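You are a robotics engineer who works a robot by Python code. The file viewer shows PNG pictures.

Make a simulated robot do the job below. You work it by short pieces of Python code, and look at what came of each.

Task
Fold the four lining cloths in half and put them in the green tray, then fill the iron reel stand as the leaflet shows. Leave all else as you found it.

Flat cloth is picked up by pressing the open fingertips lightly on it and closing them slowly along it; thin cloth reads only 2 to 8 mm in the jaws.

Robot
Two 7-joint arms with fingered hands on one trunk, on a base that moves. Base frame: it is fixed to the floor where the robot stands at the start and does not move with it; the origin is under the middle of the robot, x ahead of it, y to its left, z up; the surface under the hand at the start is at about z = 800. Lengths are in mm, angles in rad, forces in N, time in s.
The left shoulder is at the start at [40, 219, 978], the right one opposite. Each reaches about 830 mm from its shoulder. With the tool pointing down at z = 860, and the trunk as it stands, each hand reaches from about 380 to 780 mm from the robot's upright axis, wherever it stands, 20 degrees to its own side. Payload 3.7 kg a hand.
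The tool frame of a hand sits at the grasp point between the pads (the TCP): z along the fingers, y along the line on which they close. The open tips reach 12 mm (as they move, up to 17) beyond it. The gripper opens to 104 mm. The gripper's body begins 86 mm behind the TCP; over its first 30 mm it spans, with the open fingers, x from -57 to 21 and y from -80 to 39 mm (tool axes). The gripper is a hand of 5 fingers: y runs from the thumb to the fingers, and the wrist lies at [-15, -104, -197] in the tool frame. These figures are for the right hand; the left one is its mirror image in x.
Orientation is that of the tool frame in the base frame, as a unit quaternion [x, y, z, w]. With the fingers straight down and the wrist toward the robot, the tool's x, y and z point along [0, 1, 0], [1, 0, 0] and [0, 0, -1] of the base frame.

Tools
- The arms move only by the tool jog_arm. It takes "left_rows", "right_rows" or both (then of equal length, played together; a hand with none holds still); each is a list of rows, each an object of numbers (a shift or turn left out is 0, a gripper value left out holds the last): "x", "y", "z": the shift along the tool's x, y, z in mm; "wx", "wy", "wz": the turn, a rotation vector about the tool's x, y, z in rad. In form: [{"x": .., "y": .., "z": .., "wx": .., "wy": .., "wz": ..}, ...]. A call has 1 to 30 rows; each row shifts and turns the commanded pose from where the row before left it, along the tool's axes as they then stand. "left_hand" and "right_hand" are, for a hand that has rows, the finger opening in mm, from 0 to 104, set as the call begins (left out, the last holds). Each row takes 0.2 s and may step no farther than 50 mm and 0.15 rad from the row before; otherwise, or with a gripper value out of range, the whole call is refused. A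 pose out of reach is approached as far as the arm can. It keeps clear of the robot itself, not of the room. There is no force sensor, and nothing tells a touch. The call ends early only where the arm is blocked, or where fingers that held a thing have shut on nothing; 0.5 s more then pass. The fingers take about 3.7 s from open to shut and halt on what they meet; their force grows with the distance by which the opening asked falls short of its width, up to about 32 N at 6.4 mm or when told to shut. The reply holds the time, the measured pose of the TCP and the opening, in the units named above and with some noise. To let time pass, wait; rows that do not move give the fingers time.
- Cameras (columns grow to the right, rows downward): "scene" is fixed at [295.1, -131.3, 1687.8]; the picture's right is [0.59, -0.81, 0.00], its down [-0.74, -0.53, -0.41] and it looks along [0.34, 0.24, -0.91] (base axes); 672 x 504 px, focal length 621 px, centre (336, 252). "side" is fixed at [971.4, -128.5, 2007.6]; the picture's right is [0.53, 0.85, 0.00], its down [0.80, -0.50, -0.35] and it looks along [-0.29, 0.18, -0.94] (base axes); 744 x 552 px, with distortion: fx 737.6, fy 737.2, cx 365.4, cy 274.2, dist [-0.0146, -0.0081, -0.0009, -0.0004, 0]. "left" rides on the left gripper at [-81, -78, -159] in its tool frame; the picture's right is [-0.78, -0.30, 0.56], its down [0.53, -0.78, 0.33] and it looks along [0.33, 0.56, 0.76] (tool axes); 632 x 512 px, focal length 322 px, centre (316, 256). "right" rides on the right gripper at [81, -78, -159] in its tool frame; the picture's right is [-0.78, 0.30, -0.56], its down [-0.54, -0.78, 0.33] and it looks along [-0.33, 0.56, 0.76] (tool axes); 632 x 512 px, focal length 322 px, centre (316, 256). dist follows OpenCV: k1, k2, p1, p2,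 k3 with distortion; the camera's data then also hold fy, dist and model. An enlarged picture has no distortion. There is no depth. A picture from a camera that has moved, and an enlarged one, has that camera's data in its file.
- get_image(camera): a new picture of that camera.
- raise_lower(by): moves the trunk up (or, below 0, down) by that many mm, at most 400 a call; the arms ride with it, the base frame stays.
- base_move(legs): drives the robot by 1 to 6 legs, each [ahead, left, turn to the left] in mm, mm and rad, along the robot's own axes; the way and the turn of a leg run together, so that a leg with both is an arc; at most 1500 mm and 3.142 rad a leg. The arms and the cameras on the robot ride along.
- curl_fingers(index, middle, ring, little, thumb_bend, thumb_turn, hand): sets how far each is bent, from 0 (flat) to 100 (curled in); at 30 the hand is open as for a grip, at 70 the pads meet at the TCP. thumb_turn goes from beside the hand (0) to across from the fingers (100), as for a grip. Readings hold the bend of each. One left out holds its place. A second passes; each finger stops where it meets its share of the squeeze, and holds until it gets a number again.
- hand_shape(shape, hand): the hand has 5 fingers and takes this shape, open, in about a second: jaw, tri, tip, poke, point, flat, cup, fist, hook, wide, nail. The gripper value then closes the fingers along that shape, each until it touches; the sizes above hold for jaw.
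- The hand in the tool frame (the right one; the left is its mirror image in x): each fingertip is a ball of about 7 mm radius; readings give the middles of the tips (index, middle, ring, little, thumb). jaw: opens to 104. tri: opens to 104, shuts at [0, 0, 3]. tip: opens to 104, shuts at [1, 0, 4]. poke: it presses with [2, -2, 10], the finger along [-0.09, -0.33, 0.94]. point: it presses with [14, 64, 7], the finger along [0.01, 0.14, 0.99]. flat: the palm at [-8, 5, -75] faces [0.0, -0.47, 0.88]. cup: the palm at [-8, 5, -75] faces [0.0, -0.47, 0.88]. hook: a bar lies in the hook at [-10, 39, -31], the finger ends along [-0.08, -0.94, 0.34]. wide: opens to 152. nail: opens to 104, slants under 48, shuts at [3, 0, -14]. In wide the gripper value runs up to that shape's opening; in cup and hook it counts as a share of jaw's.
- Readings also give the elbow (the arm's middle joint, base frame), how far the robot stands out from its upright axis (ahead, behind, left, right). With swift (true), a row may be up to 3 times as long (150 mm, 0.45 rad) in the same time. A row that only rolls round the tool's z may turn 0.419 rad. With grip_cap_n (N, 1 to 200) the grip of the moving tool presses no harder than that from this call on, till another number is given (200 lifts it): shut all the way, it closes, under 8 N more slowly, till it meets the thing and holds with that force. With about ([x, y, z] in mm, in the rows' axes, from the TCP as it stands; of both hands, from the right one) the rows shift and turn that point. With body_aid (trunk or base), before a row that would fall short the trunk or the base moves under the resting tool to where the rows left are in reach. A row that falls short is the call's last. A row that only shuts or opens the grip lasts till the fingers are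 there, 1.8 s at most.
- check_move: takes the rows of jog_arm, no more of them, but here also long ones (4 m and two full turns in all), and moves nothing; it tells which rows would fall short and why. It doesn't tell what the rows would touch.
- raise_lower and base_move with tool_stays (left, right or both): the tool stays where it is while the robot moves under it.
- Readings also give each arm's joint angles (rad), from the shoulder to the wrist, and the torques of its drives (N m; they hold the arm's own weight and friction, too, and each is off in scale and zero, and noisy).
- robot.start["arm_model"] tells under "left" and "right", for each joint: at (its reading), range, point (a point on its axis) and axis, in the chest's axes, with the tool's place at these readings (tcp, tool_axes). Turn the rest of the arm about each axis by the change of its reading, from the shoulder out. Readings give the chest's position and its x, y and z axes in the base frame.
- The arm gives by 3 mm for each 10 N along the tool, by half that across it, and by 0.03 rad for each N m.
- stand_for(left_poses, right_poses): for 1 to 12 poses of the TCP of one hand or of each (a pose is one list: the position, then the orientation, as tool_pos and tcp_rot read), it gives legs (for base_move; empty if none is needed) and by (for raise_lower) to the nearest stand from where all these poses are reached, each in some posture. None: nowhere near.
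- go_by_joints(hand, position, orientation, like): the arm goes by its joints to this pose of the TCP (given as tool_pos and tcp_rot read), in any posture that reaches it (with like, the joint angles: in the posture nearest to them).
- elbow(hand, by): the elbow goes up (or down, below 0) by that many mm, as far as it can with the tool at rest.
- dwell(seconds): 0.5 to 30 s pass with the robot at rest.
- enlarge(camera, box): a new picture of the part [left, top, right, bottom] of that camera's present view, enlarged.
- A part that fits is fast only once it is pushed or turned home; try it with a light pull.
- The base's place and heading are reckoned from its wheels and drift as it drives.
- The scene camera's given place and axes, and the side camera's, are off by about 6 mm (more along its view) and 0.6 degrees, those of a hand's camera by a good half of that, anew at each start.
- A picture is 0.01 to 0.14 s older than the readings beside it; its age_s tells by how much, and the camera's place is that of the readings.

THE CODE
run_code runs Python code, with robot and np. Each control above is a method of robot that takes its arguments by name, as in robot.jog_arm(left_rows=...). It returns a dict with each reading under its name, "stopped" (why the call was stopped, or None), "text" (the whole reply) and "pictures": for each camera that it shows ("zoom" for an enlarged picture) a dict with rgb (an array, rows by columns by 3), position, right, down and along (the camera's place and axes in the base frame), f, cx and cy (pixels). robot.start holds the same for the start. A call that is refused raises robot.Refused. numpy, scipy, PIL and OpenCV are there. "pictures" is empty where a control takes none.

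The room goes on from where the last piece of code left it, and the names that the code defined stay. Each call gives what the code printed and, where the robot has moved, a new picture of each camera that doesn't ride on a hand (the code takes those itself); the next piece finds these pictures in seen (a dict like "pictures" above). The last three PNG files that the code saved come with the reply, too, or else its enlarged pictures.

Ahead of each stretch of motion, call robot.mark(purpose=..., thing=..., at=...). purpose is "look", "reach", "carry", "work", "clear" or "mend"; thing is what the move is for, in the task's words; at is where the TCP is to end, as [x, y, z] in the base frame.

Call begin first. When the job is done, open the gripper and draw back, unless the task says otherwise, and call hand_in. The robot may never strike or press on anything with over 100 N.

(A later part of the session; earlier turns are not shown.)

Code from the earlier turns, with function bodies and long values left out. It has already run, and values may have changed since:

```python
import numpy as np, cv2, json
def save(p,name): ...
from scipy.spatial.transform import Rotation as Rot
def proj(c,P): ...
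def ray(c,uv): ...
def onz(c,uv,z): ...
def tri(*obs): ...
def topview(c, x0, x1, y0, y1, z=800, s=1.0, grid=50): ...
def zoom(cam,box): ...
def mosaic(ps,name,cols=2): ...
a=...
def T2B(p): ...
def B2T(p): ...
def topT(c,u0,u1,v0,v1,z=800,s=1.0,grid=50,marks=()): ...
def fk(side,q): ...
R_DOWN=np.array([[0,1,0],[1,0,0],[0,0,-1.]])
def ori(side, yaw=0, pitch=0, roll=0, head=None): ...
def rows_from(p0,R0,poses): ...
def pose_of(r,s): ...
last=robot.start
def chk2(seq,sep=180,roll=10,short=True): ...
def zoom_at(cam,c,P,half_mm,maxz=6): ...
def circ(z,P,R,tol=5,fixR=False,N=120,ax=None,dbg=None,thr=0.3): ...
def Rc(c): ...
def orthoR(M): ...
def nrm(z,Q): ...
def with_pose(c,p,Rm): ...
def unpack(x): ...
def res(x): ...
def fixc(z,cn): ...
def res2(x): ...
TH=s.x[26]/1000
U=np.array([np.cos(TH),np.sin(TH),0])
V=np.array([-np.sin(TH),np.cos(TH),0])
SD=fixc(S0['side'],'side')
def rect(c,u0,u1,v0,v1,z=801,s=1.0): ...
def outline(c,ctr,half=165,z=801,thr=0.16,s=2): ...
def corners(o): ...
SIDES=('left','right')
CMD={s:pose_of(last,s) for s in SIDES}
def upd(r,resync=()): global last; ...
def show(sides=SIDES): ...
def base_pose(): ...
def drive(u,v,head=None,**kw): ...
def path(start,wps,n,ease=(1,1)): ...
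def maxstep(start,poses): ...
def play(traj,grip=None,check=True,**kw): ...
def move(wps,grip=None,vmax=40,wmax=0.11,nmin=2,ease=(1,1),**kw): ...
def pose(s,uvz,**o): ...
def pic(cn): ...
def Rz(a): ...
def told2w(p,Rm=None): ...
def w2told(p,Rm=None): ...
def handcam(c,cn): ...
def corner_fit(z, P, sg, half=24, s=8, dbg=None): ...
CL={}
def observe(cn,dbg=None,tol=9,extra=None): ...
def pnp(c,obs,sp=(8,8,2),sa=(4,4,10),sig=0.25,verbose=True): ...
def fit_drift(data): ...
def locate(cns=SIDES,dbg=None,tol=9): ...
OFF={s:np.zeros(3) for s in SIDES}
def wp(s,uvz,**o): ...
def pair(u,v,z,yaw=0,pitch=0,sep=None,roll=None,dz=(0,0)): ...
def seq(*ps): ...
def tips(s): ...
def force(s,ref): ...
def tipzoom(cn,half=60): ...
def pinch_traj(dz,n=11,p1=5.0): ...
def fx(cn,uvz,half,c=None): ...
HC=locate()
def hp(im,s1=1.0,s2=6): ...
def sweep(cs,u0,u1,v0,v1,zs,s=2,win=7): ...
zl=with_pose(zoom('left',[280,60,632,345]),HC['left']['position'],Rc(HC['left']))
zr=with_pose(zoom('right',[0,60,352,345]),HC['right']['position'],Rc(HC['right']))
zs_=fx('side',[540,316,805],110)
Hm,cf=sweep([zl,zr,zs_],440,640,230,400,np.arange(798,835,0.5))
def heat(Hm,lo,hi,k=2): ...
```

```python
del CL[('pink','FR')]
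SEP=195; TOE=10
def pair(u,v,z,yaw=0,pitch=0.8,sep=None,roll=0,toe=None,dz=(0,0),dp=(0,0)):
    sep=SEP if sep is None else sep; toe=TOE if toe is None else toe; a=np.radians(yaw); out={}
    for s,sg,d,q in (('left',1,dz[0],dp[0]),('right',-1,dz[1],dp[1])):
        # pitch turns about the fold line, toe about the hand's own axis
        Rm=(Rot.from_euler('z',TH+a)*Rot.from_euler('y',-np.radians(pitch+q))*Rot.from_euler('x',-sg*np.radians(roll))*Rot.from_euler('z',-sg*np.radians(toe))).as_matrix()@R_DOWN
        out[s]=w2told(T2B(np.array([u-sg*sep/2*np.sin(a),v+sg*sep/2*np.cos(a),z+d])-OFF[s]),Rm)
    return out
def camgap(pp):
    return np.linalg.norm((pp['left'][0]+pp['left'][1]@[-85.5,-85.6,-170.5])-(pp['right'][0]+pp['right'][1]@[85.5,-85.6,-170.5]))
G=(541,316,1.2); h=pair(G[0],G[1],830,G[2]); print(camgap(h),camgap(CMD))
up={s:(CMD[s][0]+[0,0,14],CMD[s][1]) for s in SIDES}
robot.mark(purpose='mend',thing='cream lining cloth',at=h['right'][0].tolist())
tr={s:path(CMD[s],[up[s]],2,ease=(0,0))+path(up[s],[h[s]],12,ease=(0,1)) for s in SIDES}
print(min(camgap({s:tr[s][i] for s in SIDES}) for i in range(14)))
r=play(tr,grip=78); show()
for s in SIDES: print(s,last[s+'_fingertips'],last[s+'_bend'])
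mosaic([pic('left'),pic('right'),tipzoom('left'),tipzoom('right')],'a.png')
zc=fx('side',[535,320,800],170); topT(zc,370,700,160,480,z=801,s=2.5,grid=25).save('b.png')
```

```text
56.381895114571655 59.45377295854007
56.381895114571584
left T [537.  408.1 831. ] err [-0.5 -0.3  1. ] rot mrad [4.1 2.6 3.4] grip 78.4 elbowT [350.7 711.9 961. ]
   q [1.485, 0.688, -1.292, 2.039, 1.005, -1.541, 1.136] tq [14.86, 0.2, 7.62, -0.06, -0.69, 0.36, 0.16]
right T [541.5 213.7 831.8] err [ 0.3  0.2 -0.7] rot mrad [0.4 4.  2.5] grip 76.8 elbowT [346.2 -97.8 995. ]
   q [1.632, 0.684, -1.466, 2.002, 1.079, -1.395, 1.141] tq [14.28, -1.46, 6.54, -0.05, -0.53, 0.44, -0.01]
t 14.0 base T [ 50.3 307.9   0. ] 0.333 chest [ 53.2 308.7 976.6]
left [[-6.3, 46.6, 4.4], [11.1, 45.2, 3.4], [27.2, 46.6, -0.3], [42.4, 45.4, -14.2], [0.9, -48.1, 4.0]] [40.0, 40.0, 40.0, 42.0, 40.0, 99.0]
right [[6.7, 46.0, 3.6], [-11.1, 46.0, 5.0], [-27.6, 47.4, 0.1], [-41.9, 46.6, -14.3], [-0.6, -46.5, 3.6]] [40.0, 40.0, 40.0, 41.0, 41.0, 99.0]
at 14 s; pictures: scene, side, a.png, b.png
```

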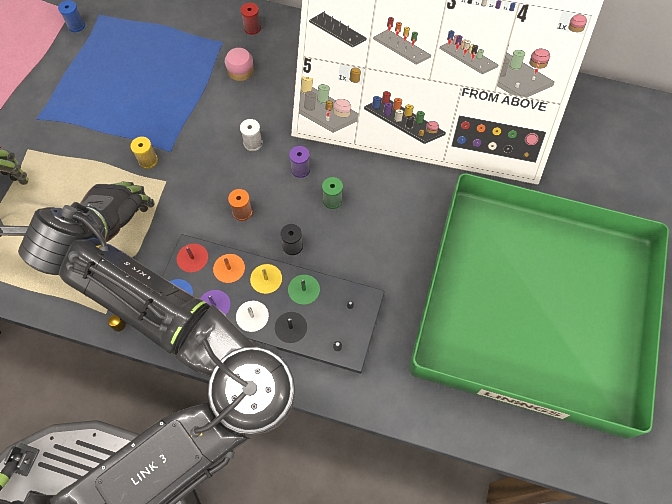

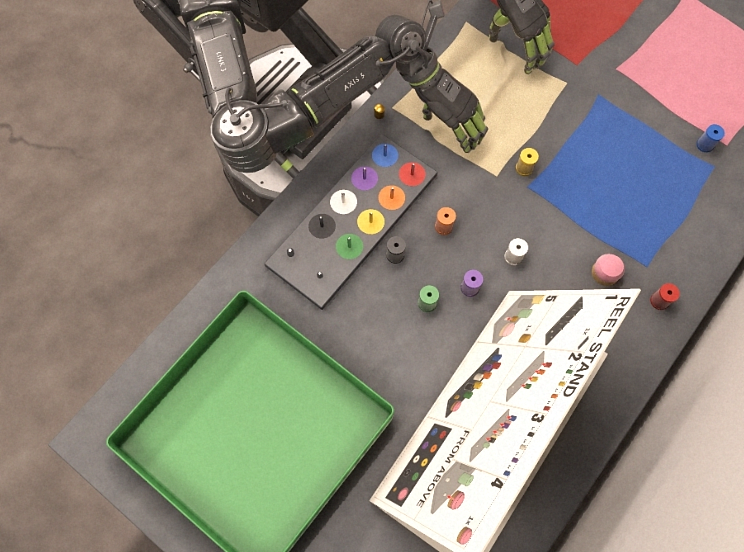

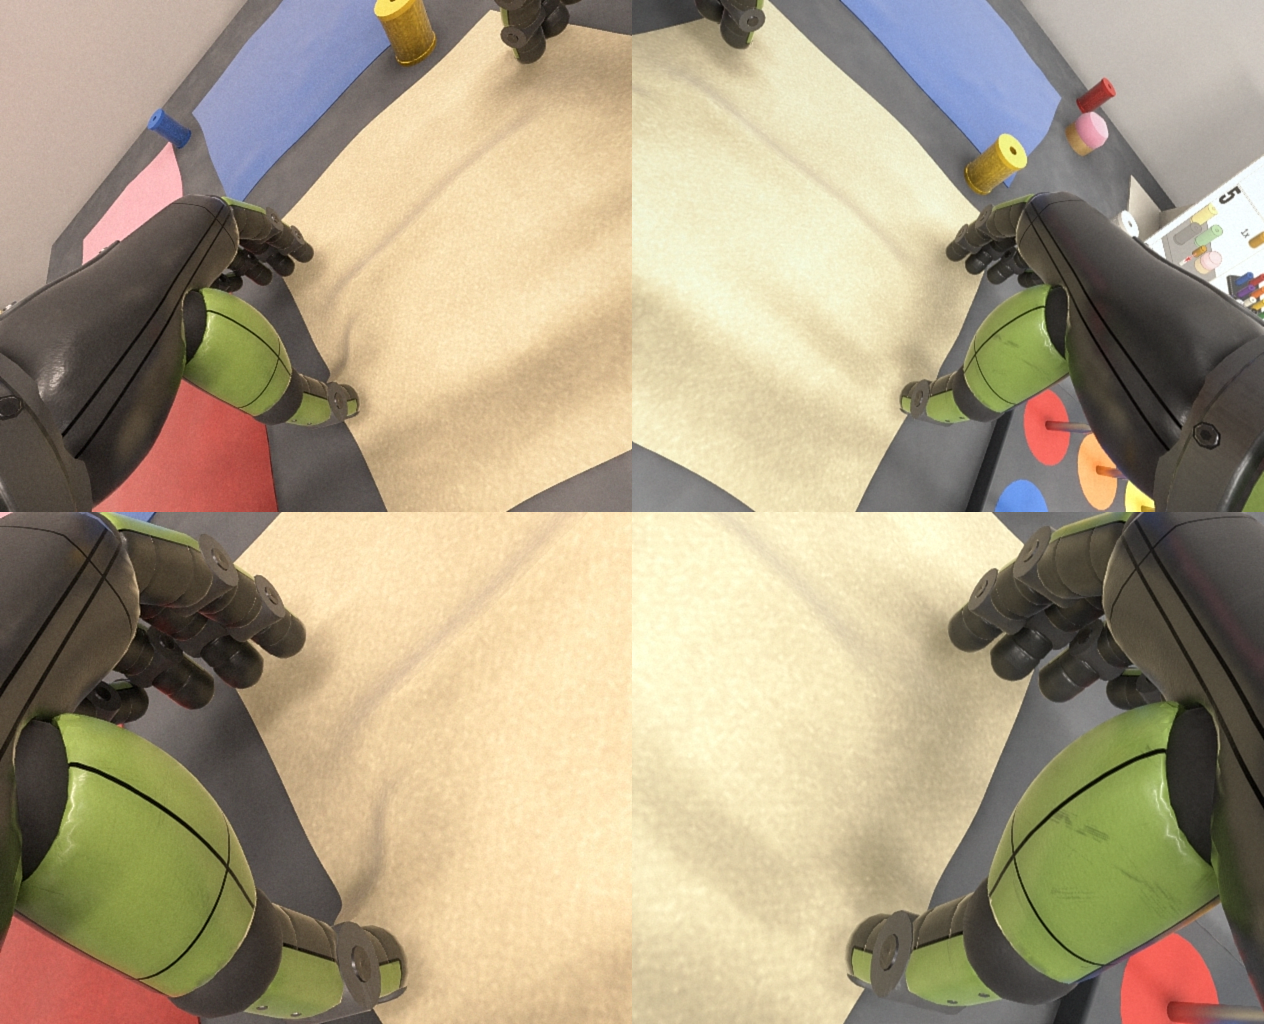

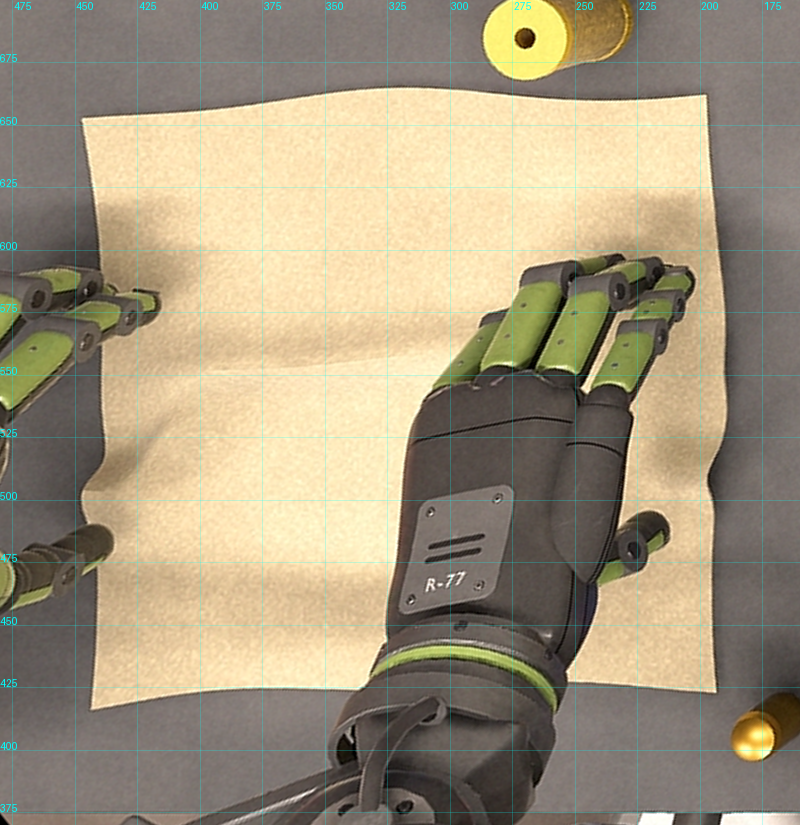

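```python
robot.mark(purpose='reach',thing='cream lining cloth',at=pair(G[0],G[1],809.5,G[2])['right'][0].tolist())
ref=last
r=move(seq(pair(G[0],G[1],809.5,G[2],pitch=0)),vmax=7); show()
for s in SIDES: print(s,force(s,ref),last[s+'_fingertips'],last[s+'_bend']); print(tips(s)[:,2])
def hold(n,sides=SIDES): return {s:[CMD[s]]*n for s in sides}
robot.mark(purpose='work',thing='cream lining cloth',at=CMD['right'][0].tolist())
r=play(hold(1),grip=42); show()
for s in SIDES: print(s,force(s,ref),last[s+'_fingertips'],last[s+'_bend']); print(tips(s)[:,2])
mosaic([pic('left'),pic('right'),tipzoom('left'),tipzoom('right')],'a.png')
zc=fx('side',[535,320,800],170); topT(zc,370,700,160,480,z=801,s=2.5,grid=25).save('b.png')
```

```text
left T [536.9 408.3 810.1] err [-0.6 -0.2  0.6] rot mrad [ 1.  -1.7  3.3] grip 78.4 elbowT [349.3 713.5 949.8]
   q [1.443, 0.693, -1.311, 2.04, 0.967, -1.511, 1.143] tq [13.86, -0.15, 7.05, 0.23, -0.7, 0.47, 0.15]
right T [541.9 214.2 813.6] err [0.6 0.7 1.6] rot mrad [-0.4 -5.6  2.5] grip 76.6 elbowT [346.1 -97.7 984.8]
   q [1.595, 0.684, -1.484, 2.004, 1.038, -1.375, 1.154] tq [13.2, -0.54, 5.22, 0.87, -0.26, 0.26, 0.11]
t 15.1 base T [ 50.3 307.9   0. ] 0.333 chest [ 52.8 308.8 976.6]
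left [0.  0.9 1.9] [[-6.3, 46.6, 4.4], [11.1, 45.2, 3.4], [27.2, 46.6, -0.3], [42.4, 45.4, -14.2], [0.9, -48.1, 4.0]] [40.0, 40.0, 40.0, 42.0, 40.0, 99.0]
[805.8 806.8 810.5 824.4 806. ]
right [3.2 2.4 1.3] [[6.7, 46.0, 3.6], [-11.1, 46.0, 5.0], [-27.6, 47.4, 0.1], [-41.9, 46.6, -14.3], [-0.6, -46.5, 3.6]] [40.0, 40.0, 40.0, 41.0, 41.0, 99.0]
[807.7 806.4 811.3 825.7 807.2]
STOPPED: stopped in row 1 (left hand): the held thing left the tool; the commanded pose is now the measured one
t: 17.5
left_tool_pos: [371.1, 564.1, 810.2]
left_tcp_rot: [0.638, 0.77, 0.0, 0.0]
left_grip_width: 44.6
left_shape: jaw
left_bend: [54.0, 54.0, 54.0, 54.0, 52.0, 100.0]
left_fingertips: [[-5.7, 28.1, 3.9], [10.9, 27.1, 3.8], [28.3, 27.8, 0.8], [41.7, 29.9, -11.5], [0.5, -31.7, 2.2]]
left_joint angles: [1.443, 0.695, -1.309, 2.039, 0.969, -1.511, 1.141]
left_joint torques: [14.63, 0.46, 7.47, 0.37, -0.58, 0.23, 0.08]
left_elbow: [91.9, 789.1, 949.8]
right_tool_pos: [439.7, 382.1, 813.6]
right_tcp_rot: [0.495, 0.869, 0.0, 0.001]
right_grip_width: 14.5
right_shape: jaw
right_bend: [67.0, 67.0, 70.0, 70.0, 64.0, 100.0]
right_fingertips: [[5.2, 12.2, 3.1], [-10.7, 12.6, 3.1], [-27.8, 7.8, 0.4], [-43.1, 9.7, -12.2], [-0.3, -13.1, 1.9]]
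right_joint angles: [1.595, 0.684, -1.482, 2.002, 1.044, -1.377, 1.152]
right_joint torques: [13.96, -1.54, 5.69, 0.72, -0.39, 0.13, 0.01]
right_elbow: [360.2, 23.0, 985.0]
left joints allow a turn about the tool's z of: [3.665, -2.443]
right joints allow a turn about the tool's z of: [2.269, -3.491]
trunk travel left (down, up): [-214.0, 258.0]
robot x, y, heading: [-55.0, 307.1, 0.333]
stands out: [550.0, 430.0, 480.0, 470.0]
chest position: [-52.7, 308.9, 976.6]
chest axes: [[0.9455, 0.3255, -0.0017], [-0.3255, 0.9455, -0.0001], [0.0016, 0.0006, 1.0]]
stopped in row 1 (left hand): the held thing left the tool; the commanded pose is now the measured one
left T [537.7 408.5 810.2] err [0. 0. 0.] rot mrad [0. 0. 0.] grip 44.6 elbowT [349.3 713.5 949.8]
   q [1.443, 0.695, -1.309, 2.039, 0.969, -1.511, 1.141] tq [14.63, 0.46, 7.47, 0.37, -0.58, 0.23, 0.08]
right T [541.8 214.  813.6] err [0. 0. 0.] rot mrad [0. 0. 0.] grip 14.5 elbowT [347.3 -98.2 985. ]
   q [1.595, 0.684, -1.482, 2.002, 1.044, -1.377, 1.152] tq [13.96, -1.54, 5.69, 0.72, -0.39, 0.13, 0.01]
t 17.5 base T [ 50.3 307.9   0. ] 0.333 chest [ 53.1 308.8 976.6]
left [ 1.7 -0.8 -0.3] [[-5.7, 28.1, 3.9], [10.9, 27.1, 3.8], [28.3, 27.8, 0.8], [41.7, 29.9, -11.5], [0.5, -31.7, 2.2]] [54.0, 54.0, 54.0, 54.0, 52.0, 100.0]
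[806.3 806.4 809.4 821.7 808. ]
right [2.4 0.7 0.4] [[5.2, 12.2, 3.1], [-10.7, 12.6, 3.1], [-27.8, 7.8, 0.4], [-43.1, 9.7, -12.2], [-0.3, -13.1, 1.9]] [67.0, 67.0, 70.0, 70.0, 64.0, 100.0]
[808.  808.  810.8 823.4 809.2]
at 18 s; pictures: scene, side, a.png, b.png
```

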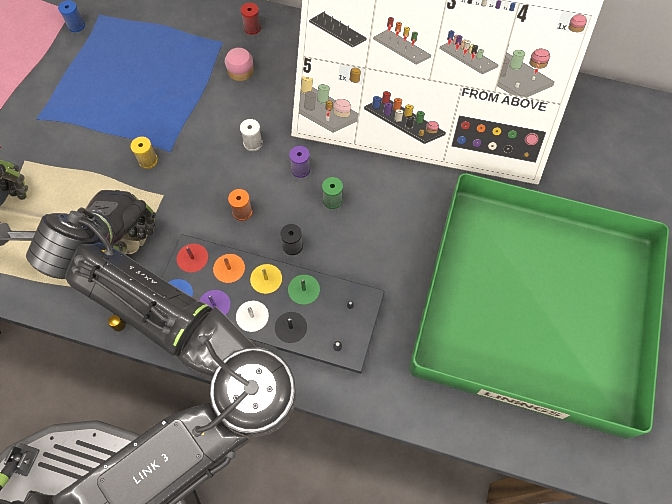

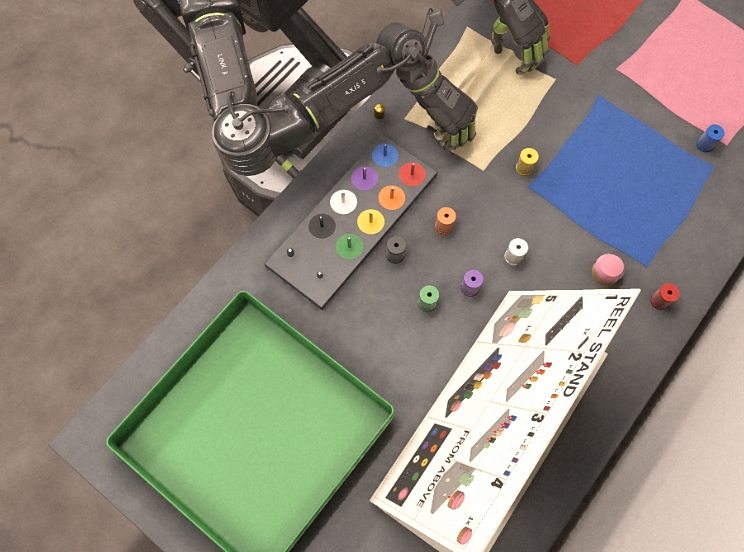

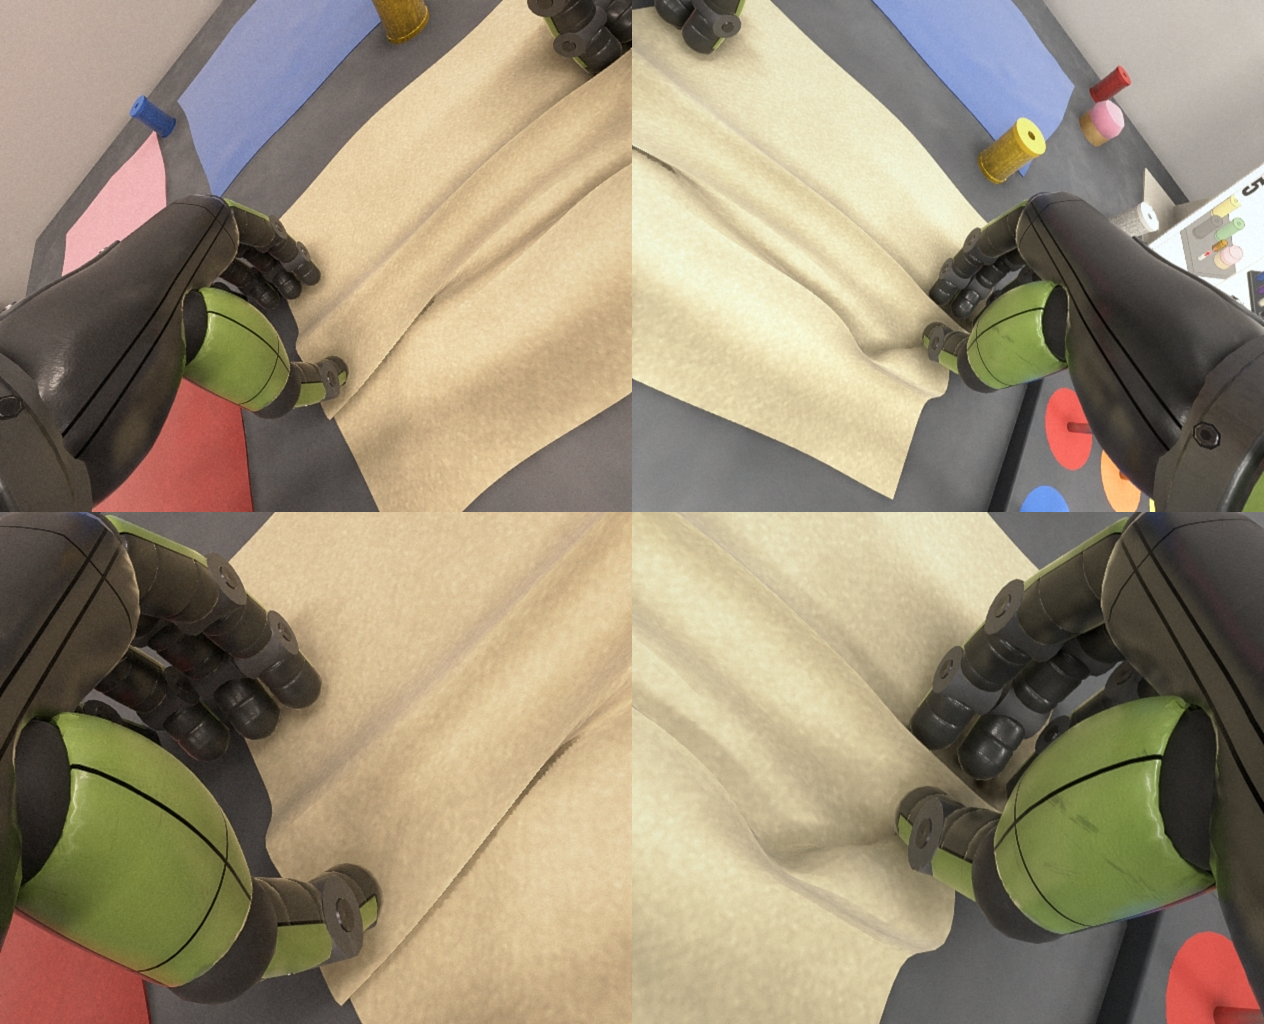

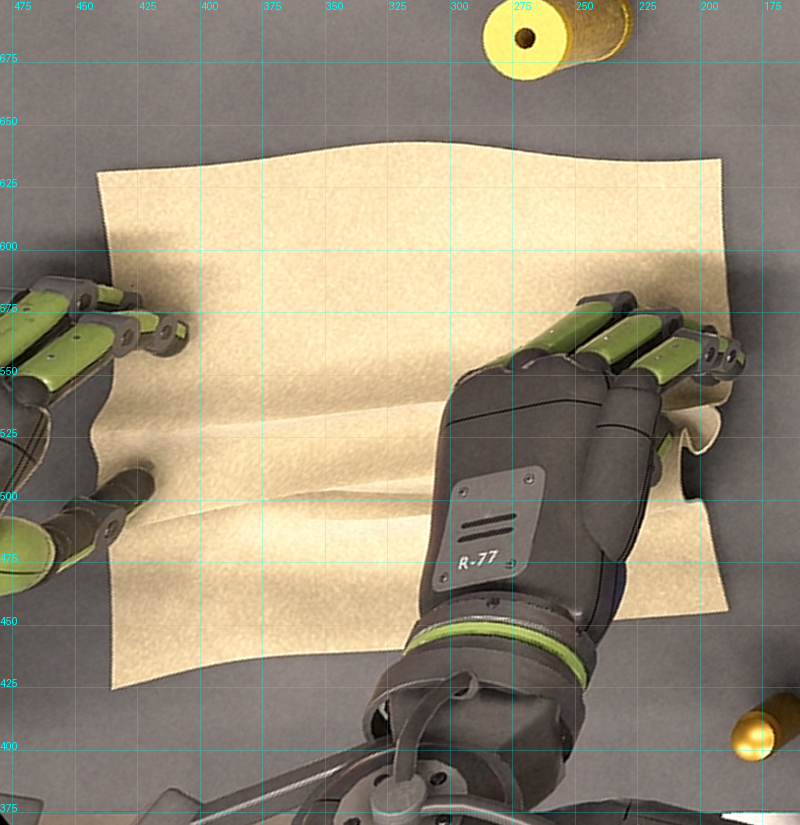

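```python
OFF['left'][2]=1.5; OFF['right'][2]=-2.0
for k in list(CL):
    if k[0]=='cream': del CL[k]
h=pair(516.5,313,830,0,pitch=0.5); d=pair(516.5,313,809,0,pitch=0.5)
robot.mark(purpose='mend',thing='cream lining cloth',at=d['right'][0].tolist())
up={s:(CMD[s][0]+[0,0,18],CMD[s][1]) for s in SIDES}
tr={s:path(CMD[s],[up[s]],2,ease=(0,0))+path(up[s],[h[s]],5,ease=(0.5,0.5))+path(h[s],[d[s]],4,ease=(0.5,1)) for s in SIDES}
r=play(tr,grip=58); show()
for s in SIDES: print(s,force(s,ref),last[s+'_fingertips'],last[s+'_bend']); print(tips(s)[:,2])
mosaic([pic('left'),pic('right'),tipzoom('left'),tipzoom('right')],'a.png')
zc=fx('side',[535,320,800],170); topT(zc,370,700,160,480,z=801,s=2.5,grid=25).save('b.png')
```

```text
left T [514.7 405.2 810.1] err [-0.4 -0.3  2.6] rot mrad [ 3.3 -0.9 -1.3] grip 57.5 elbowT [346.6 717.4 947. ]
   q [1.429, 0.709, -1.299, 2.122, 0.96, -1.538, 1.171] tq [11.57, 0.37, 5.58, -0.31, -0.32, 0.13, 0.02]
right T [514.1 210.4 814.1] err [-0.5 -0.1  3.1] rot mrad [ 2.1  0.  -4.3] grip 58.0 elbowT [ 341.3 -105.6  982.9]
   q [1.587, 0.714, -1.468, 2.114, 1.023, -1.436, 1.239] tq [10.95, -1.64, 3.62, 0.67, -0.11, 0.14, -0.04]
t 20.1 base T [ 50.3 307.9   0. ] 0.333 chest [ 51.8 308.7 976.7]
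left [-0.9  0.3  7.1] [[-6.4, 36.0, 3.5], [11.0, 36.1, 4.2], [27.5, 36.4, 1.7], [43.1, 38.9, -11.0], [-0.1, -38.5, 3.1]] [48.0, 48.0, 47.0, 47.0, 48.0, 100.0]
[808.4 807.8 810.4 823.2 808.2]
right [ 1.  -0.2  7.4] [[6.0, 35.5, 3.2], [-10.6, 35.8, 3.8], [-28.3, 37.3, 1.5], [-43.1, 39.1, -12.1], [0.1, -37.1, 2.6]] [48.0, 48.0, 47.0, 47.0, 48.0, 100.0]
[809.2 808.6 810.9 824.5 809.2]
at 20 s; pictures: scene, side, a.png, b.png
```

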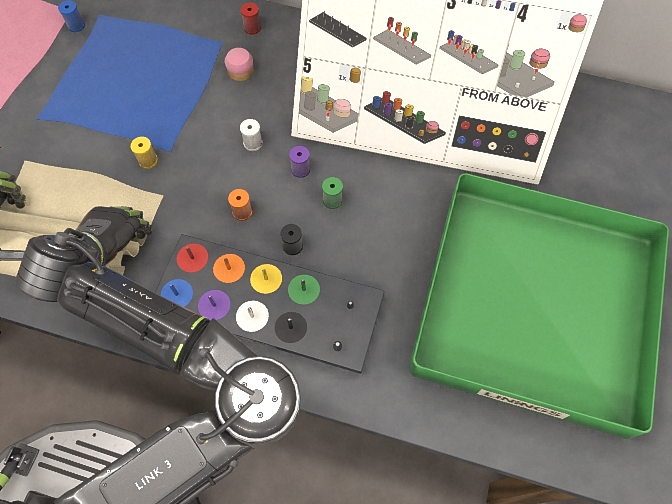

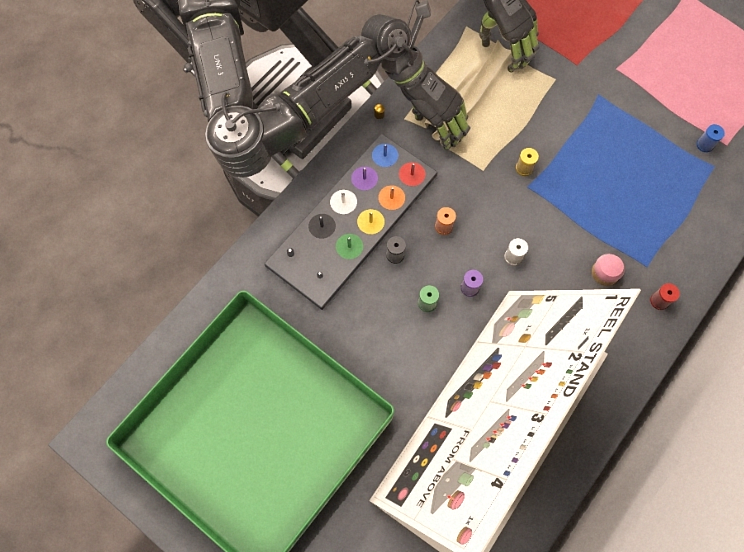

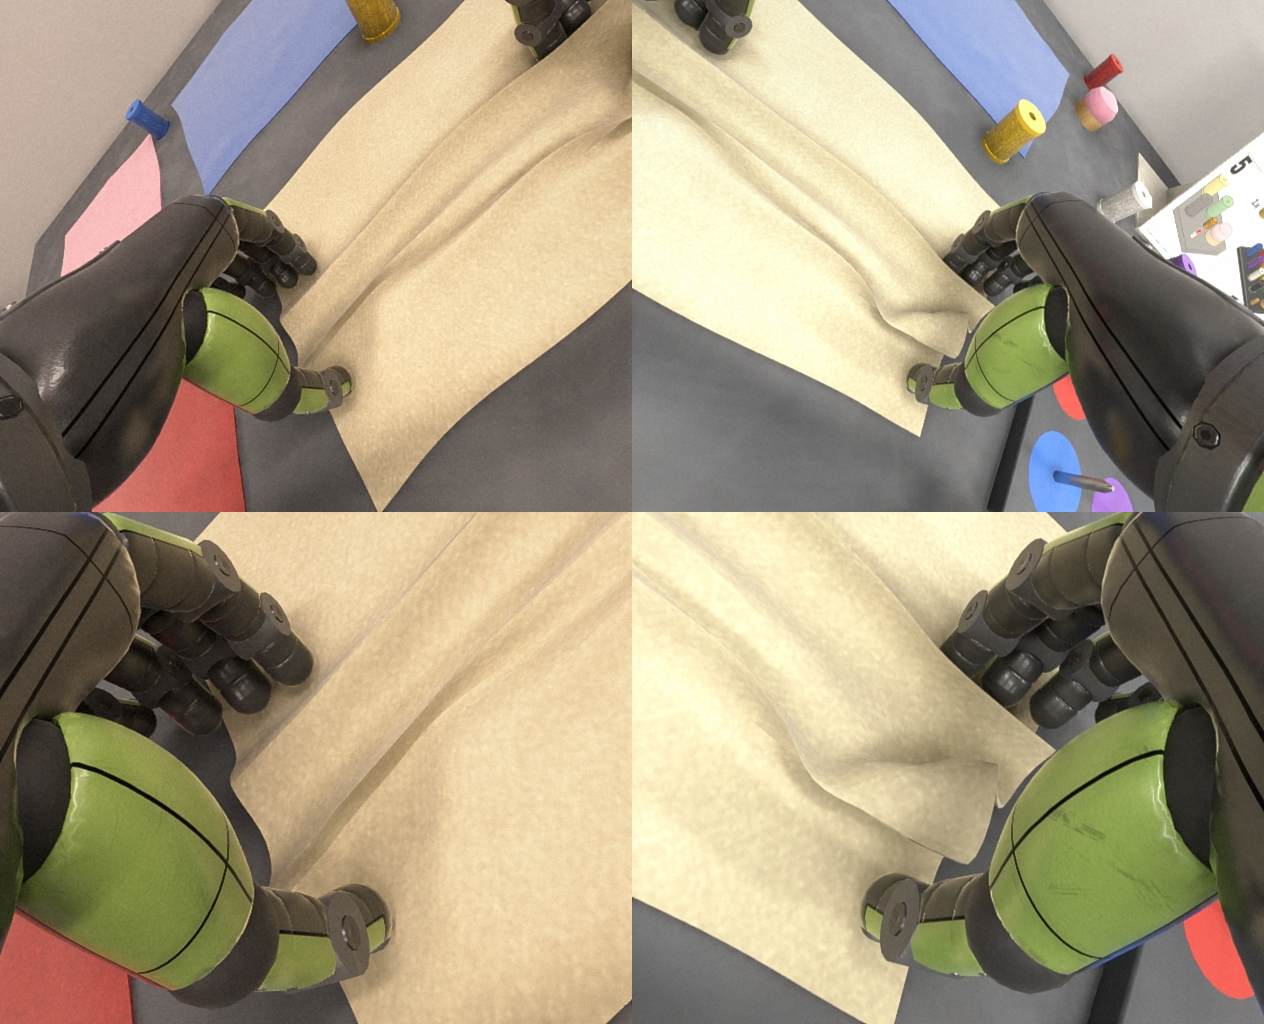

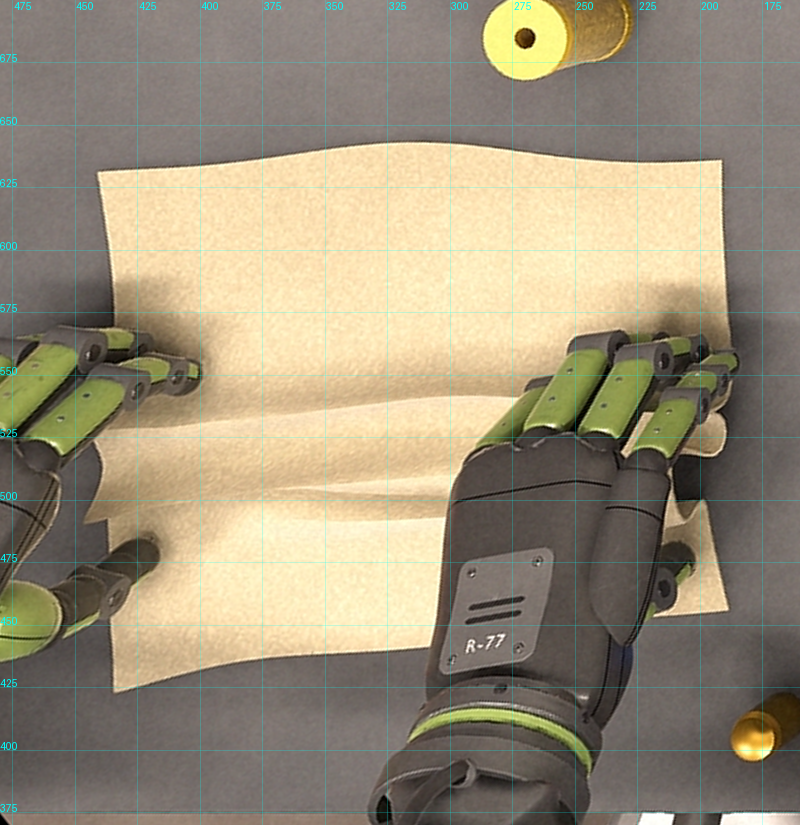

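```python
robot.mark(purpose='mend',thing='cream lining cloth',at=CMD['right'][0].tolist())
r=play(hold(9),grip=104); show()
for s in SIDES: print(s,force(s,ref),last[s+'_fingertips'],last[s+'_bend']); print(tips(s))
mosaic([pic('left'),pic('right')],'a.png')
zc=fx('side',[535,320,800],170); topT(zc,370,700,160,480,z=801,s=2.5,grid=25).save('b.png')
```

```text
left T [515.1 405.7 808.9] err [0.  0.2 1.4] rot mrad [ 4.3 -2.6 -4.1] grip 92.5 elbowT [345.5 717.8 946. ]
   q [1.426, 0.712, -1.3, 2.126, 0.955, -1.536, 1.171] tq [12.78, 1.11, 6.51, 0.07, -0.41, 0.07, 0.05]
right T [515.5 210.5 812. ] err [ 0.9 -0.   1. ] rot mrad [ 0.1 -6.9 -1.6] grip 94.3 elbowT [ 341.5 -105.7  982. ]
   q [1.583, 0.716, -1.471, 2.117, 1.011, -1.433, 1.241] tq [12.1, -1.49, 4.37, 0.96, 0.01, 0.01, 0.1]
t 23.4 base T [ 50.3 307.9   0. ] 0.333 chest [ 52.5 308.4 976.5]
left [ 1.1 -1.7  3.5] [[-5.9, 57.1, 1.9], [10.6, 58.1, 4.3], [28.4, 59.9, 0.3], [43.4, 57.1, -19.3], [-0.1, -55.7, 0.3]] [31.0, 31.0, 30.0, 31.0, 38.0, 97.0]
[[571.7 394.7 809.1]
 [575.6 410.8 806.8]
 [580.5 428.  810.9]
 [580.2 443.2 830.6]
 [461.7 420.5 809.5]]
right [2.8 0.8 4.3] [[6.1, 58.8, 2.9], [-11.5, 59.5, 3.5], [-27.6, 58.9, -0.1], [-43.3, 57.0, -18.7], [0.2, -56.7, 1.5]] [30.0, 30.0, 30.0, 30.0, 38.0, 97.0]
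[[574.3 231.6 808. ]
 [578.  214.4 807.4]
 [580.1 198.4 811.1]
 [580.7 182.7 829.7]
 [461.5 205.9 807.6]]
at 26 s; pictures: scene, side, a.png, b.png
```

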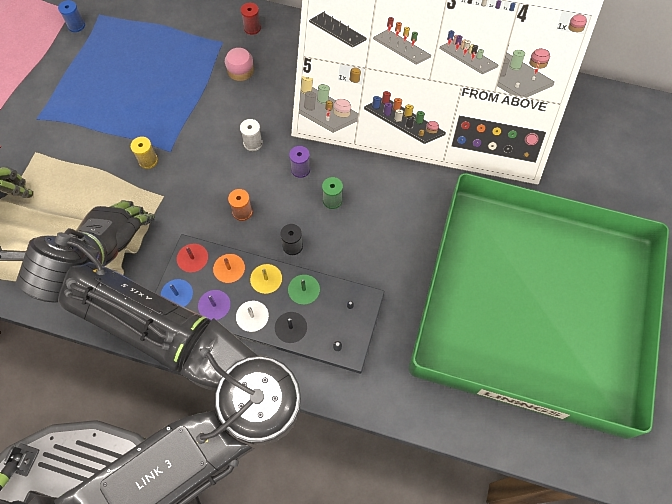

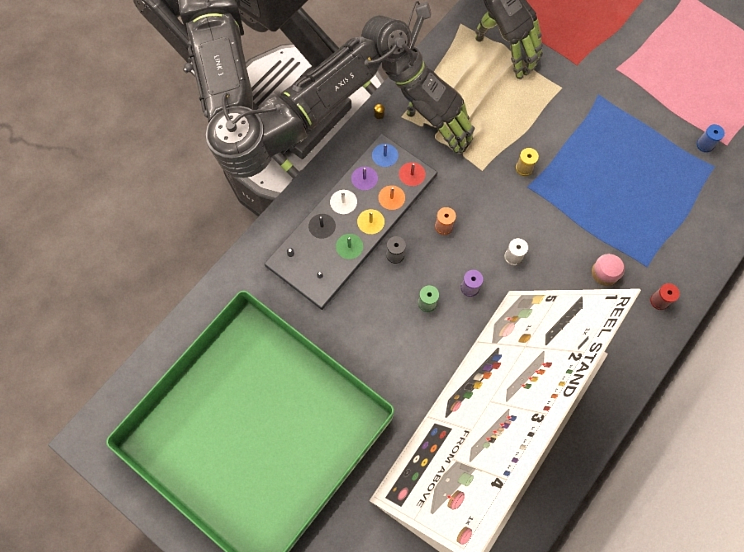

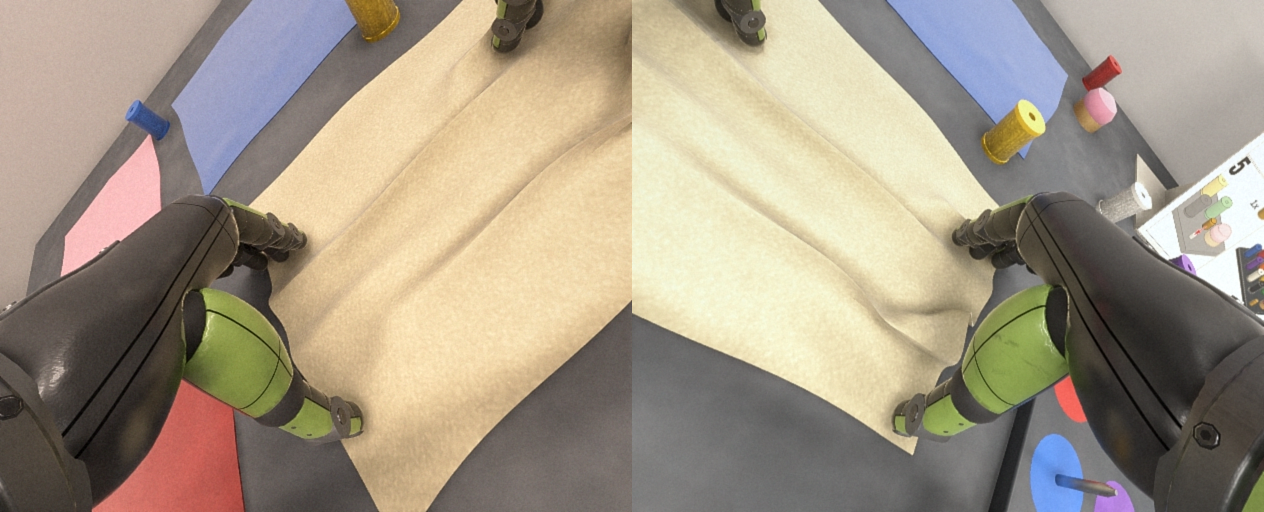

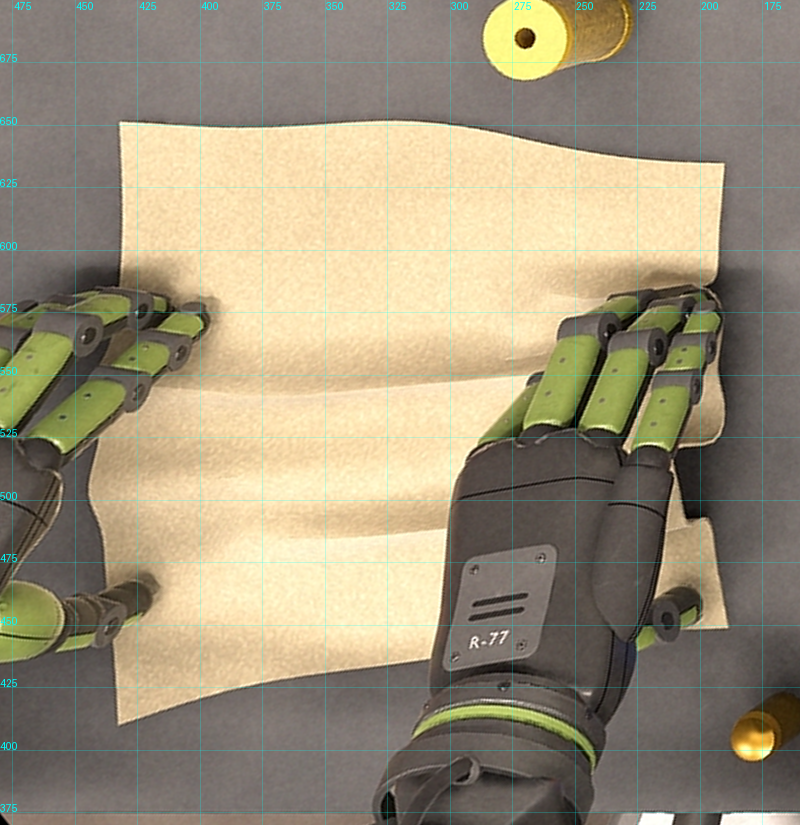

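```python
def about(p0R0,pt,rot,shift):
    p,Rm=p0R0; return (pt+rot@(p-pt)+shift,rot@Rm)
tr={}
for s,dd in (('left',10),('right',62)):
    pt=CMD[s][0]+CMD[s][1]@np.array([0,-57,1.5]); rot=Rot.from_rotvec(-V*np.radians(12)).as_matrix()
    a=about(CMD[s],pt,rot,np.array([0,0,-0.8])); b=(a[0]-U*dd,a[1])
    tr[s]=path(CMD[s],[a],3,ease=(0.5,0.5))+path(a,[b],10,ease=(0.5,0.7))
robot.mark(purpose='mend',thing='cream lining cloth',at=tr['right'][-1][0].tolist())
r=play(tr); show()
for s in SIDES: print(s,force(s,ref),last[s+'_fingertips'],last[s+'_bend']); print(tips(s))
mosaic([pic('left'),pic('right')],'a.png')
zc=fx('side',[535,320,800],170); topT(zc,370,700,160,480,z=801,s=2.5,grid=25).save('b.png')
```

```text
left T [504.7 406.  820.3] err [1.3 0.5 2. ] rot mrad [ 2.7 -0.7 -3. ] grip 92.9 elbowT [338.5 727.6 945.1]
   q [1.422, 0.75, -1.347, 2.309, 0.723, -1.559, 1.292] tq [10.92, 0.32, 5.34, 0.58, 0.11, 0.18, 0.16]
right T [452.4 210.8 822.9] err [1.4 0.2 1.1] rot mrad [ 2.3  1.9 -3.9] grip 92.2 elbowT [ 334.2 -113.8  984. ]
   q [1.595, 0.749, -1.51, 2.473, 0.782, -1.602, 1.508] tq [10.2, -2.23, 3.68, 1.16, 0.4, 0.09, 0.05]
t 30.0 base T [ 50.3 307.9   0. ] 0.333 chest [ 52.9 308.6 976.1]
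left [ 1.9 -0.   7.2] [[-5.9, 57.1, 1.9], [10.6, 59.0, 4.0], [28.4, 59.9, 0.3], [43.4, 57.1, -19.3], [-0.3, -50.2, 3.0]] [31.0, 30.0, 30.0, 31.0, 36.0, 98.0]
[[560.4 395.  831.9]
 [565.5 410.9 830.9]
 [568.6 428.3 835.4]
 [564.3 443.5 854.6]
 [458.5 419.5 808.2]]
right [ 2.2 -1.   8.9] [[6.1, 58.8, 2.9], [-11.5, 59.5, 3.5], [-27.6, 58.9, -0.1], [-43.3, 57.0, -18.7], [2.0, -48.8, 2.8]] [30.0, 30.0, 30.0, 30.0, 37.0, 97.0]
[[510.5 231.6 830.3]
 [514.2 214.3 830.5]
 [515.5 198.4 834.4]
 [512.3 182.5 852.7]
 [407.6 209.3 807.8]]
at 32 s; pictures: scene, side, a.png, b.png
```

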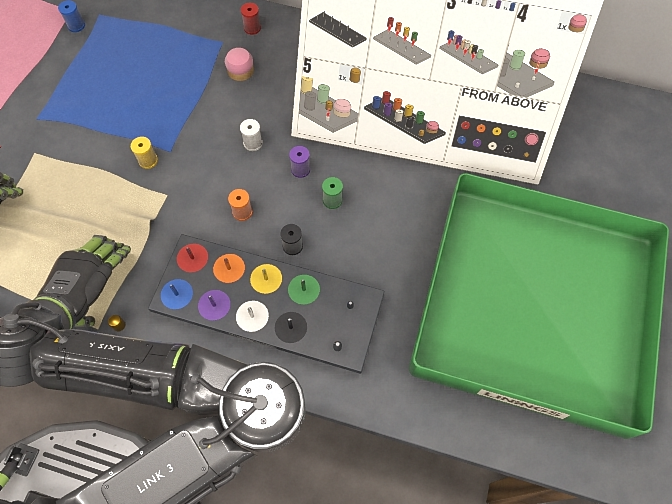

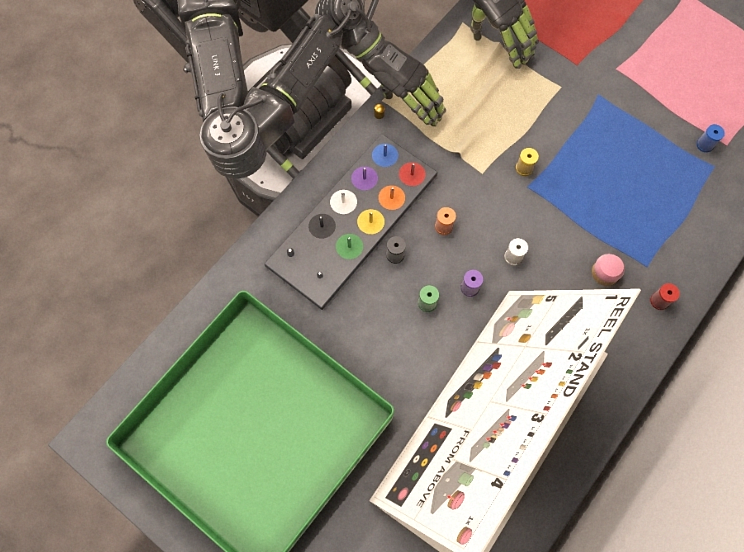

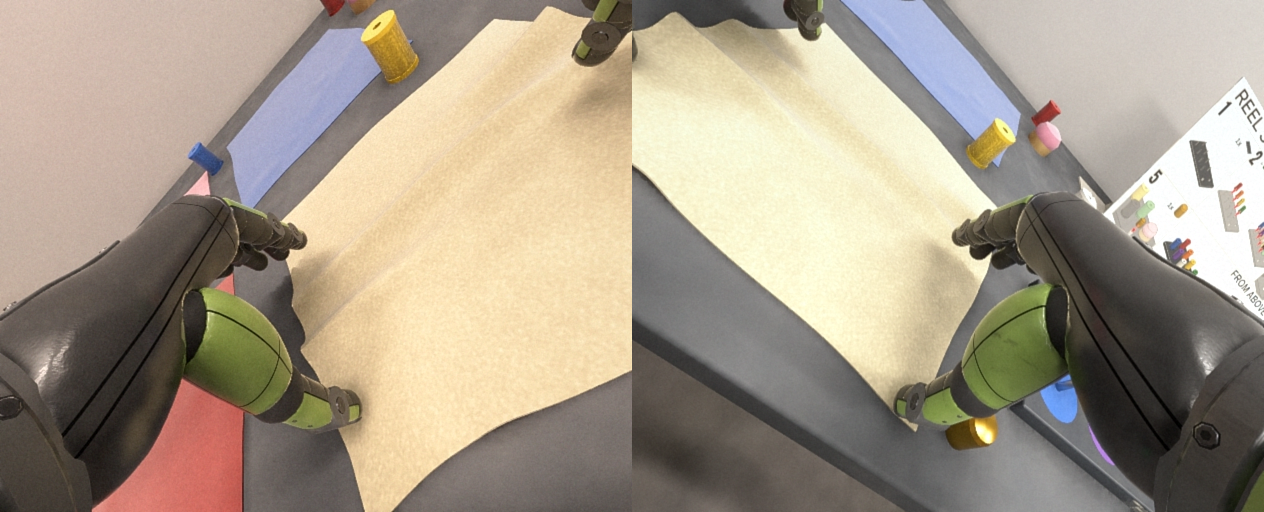

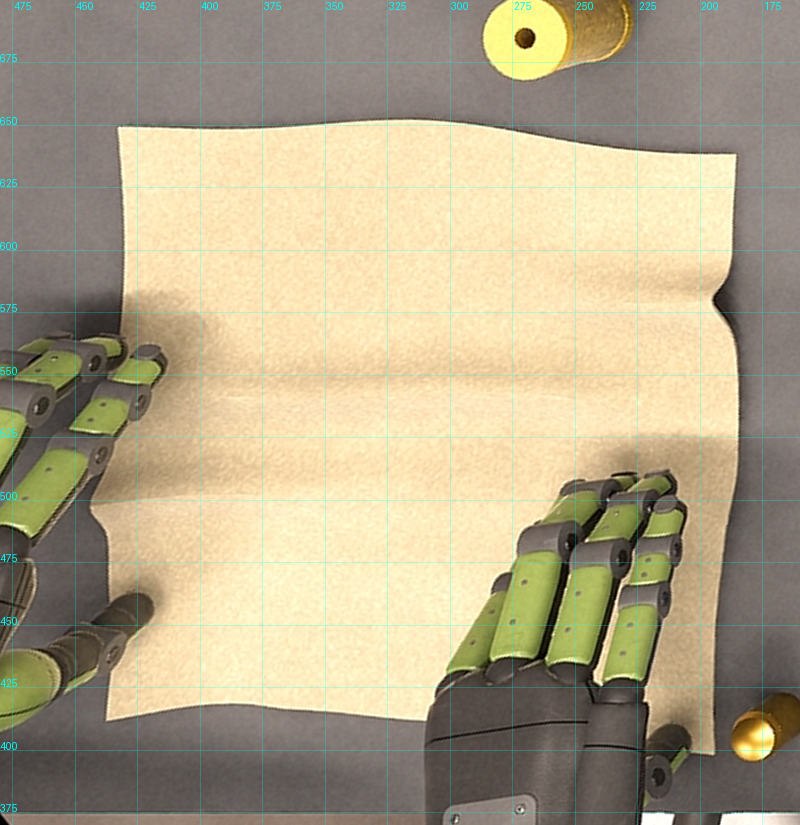

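```python
robot.mark(purpose='mend',thing='cream lining cloth',at=(CMD['left'][0]-U*17).tolist())
a={'left':(CMD['left'][0]-U*17,CMD['left'][1]),'right':CMD['right']}
tr={}
for s in SIDES:
    up=(a[s][0]+[0,0,14],a[s][1]); tr[s]=path(CMD[s],[a[s]],4,ease=(0.5,0.5))+path(a[s],[up],2,ease=(0,0))
r=play(tr)
G=(524,312,0)
h=pair(G[0],G[1],832,G[2],pitch=0.5,sep=192)
robot.mark(purpose='reach',thing='cream lining cloth',at=h['right'][0].tolist())
r=move(seq(h),grip=48,nmin=10); show()
mosaic([pic('left'),pic('right')],'a.png')
zc=fx('side',[535,320,800],170); topT(zc,370,700,160,480,z=801,s=2.5,grid=25).save('b.png')
for s in SIDES: print(tips(s))
```

```text
left T [522.1 403.1 829.6] err [-0.4  0.1 -0.9] rot mrad [-0.4  1.5 -1.3] grip 48.3 elbowT [350.2 713.1 956.1]
   q [1.463, 0.689, -1.267, 2.089, 1.004, -1.56, 1.145] tq [15.15, 0.96, 7.57, 0.46, -0.82, 0.26, 0.16]
right T [522.3 210.6 833.5] err [ 0.2 -0.4 -0.5] rot mrad [-0.9 -2.5 -4.3] grip 46.7 elbowT [ 342.3 -102.7  995. ]
   q [1.627, 0.703, -1.45, 2.079, 1.07, -1.449, 1.208] tq [14.07, -0.89, 6.55, 0.44, -0.72, 0.46, 0.12]
t 37.4 base T [ 50.3 307.9   0. ] 0.333 chest [ 53.4 308.7 977.3]
[[552.3 396.7 827.4]
 [556.1 413.4 827.1]
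 [560.2 430.  830.9]
 [564.5 445.6 843.5]
 [491.9 412.8 827.7]]
[[553.9 227.  827.7]
 [556.5 209.5 828. ]
 [560.2 193.3 831.6]
 [564.6 180.  844.1]
 [492.7 209.9 827.8]]
at 37 s; pictures: scene, side, a.png, b.png
```

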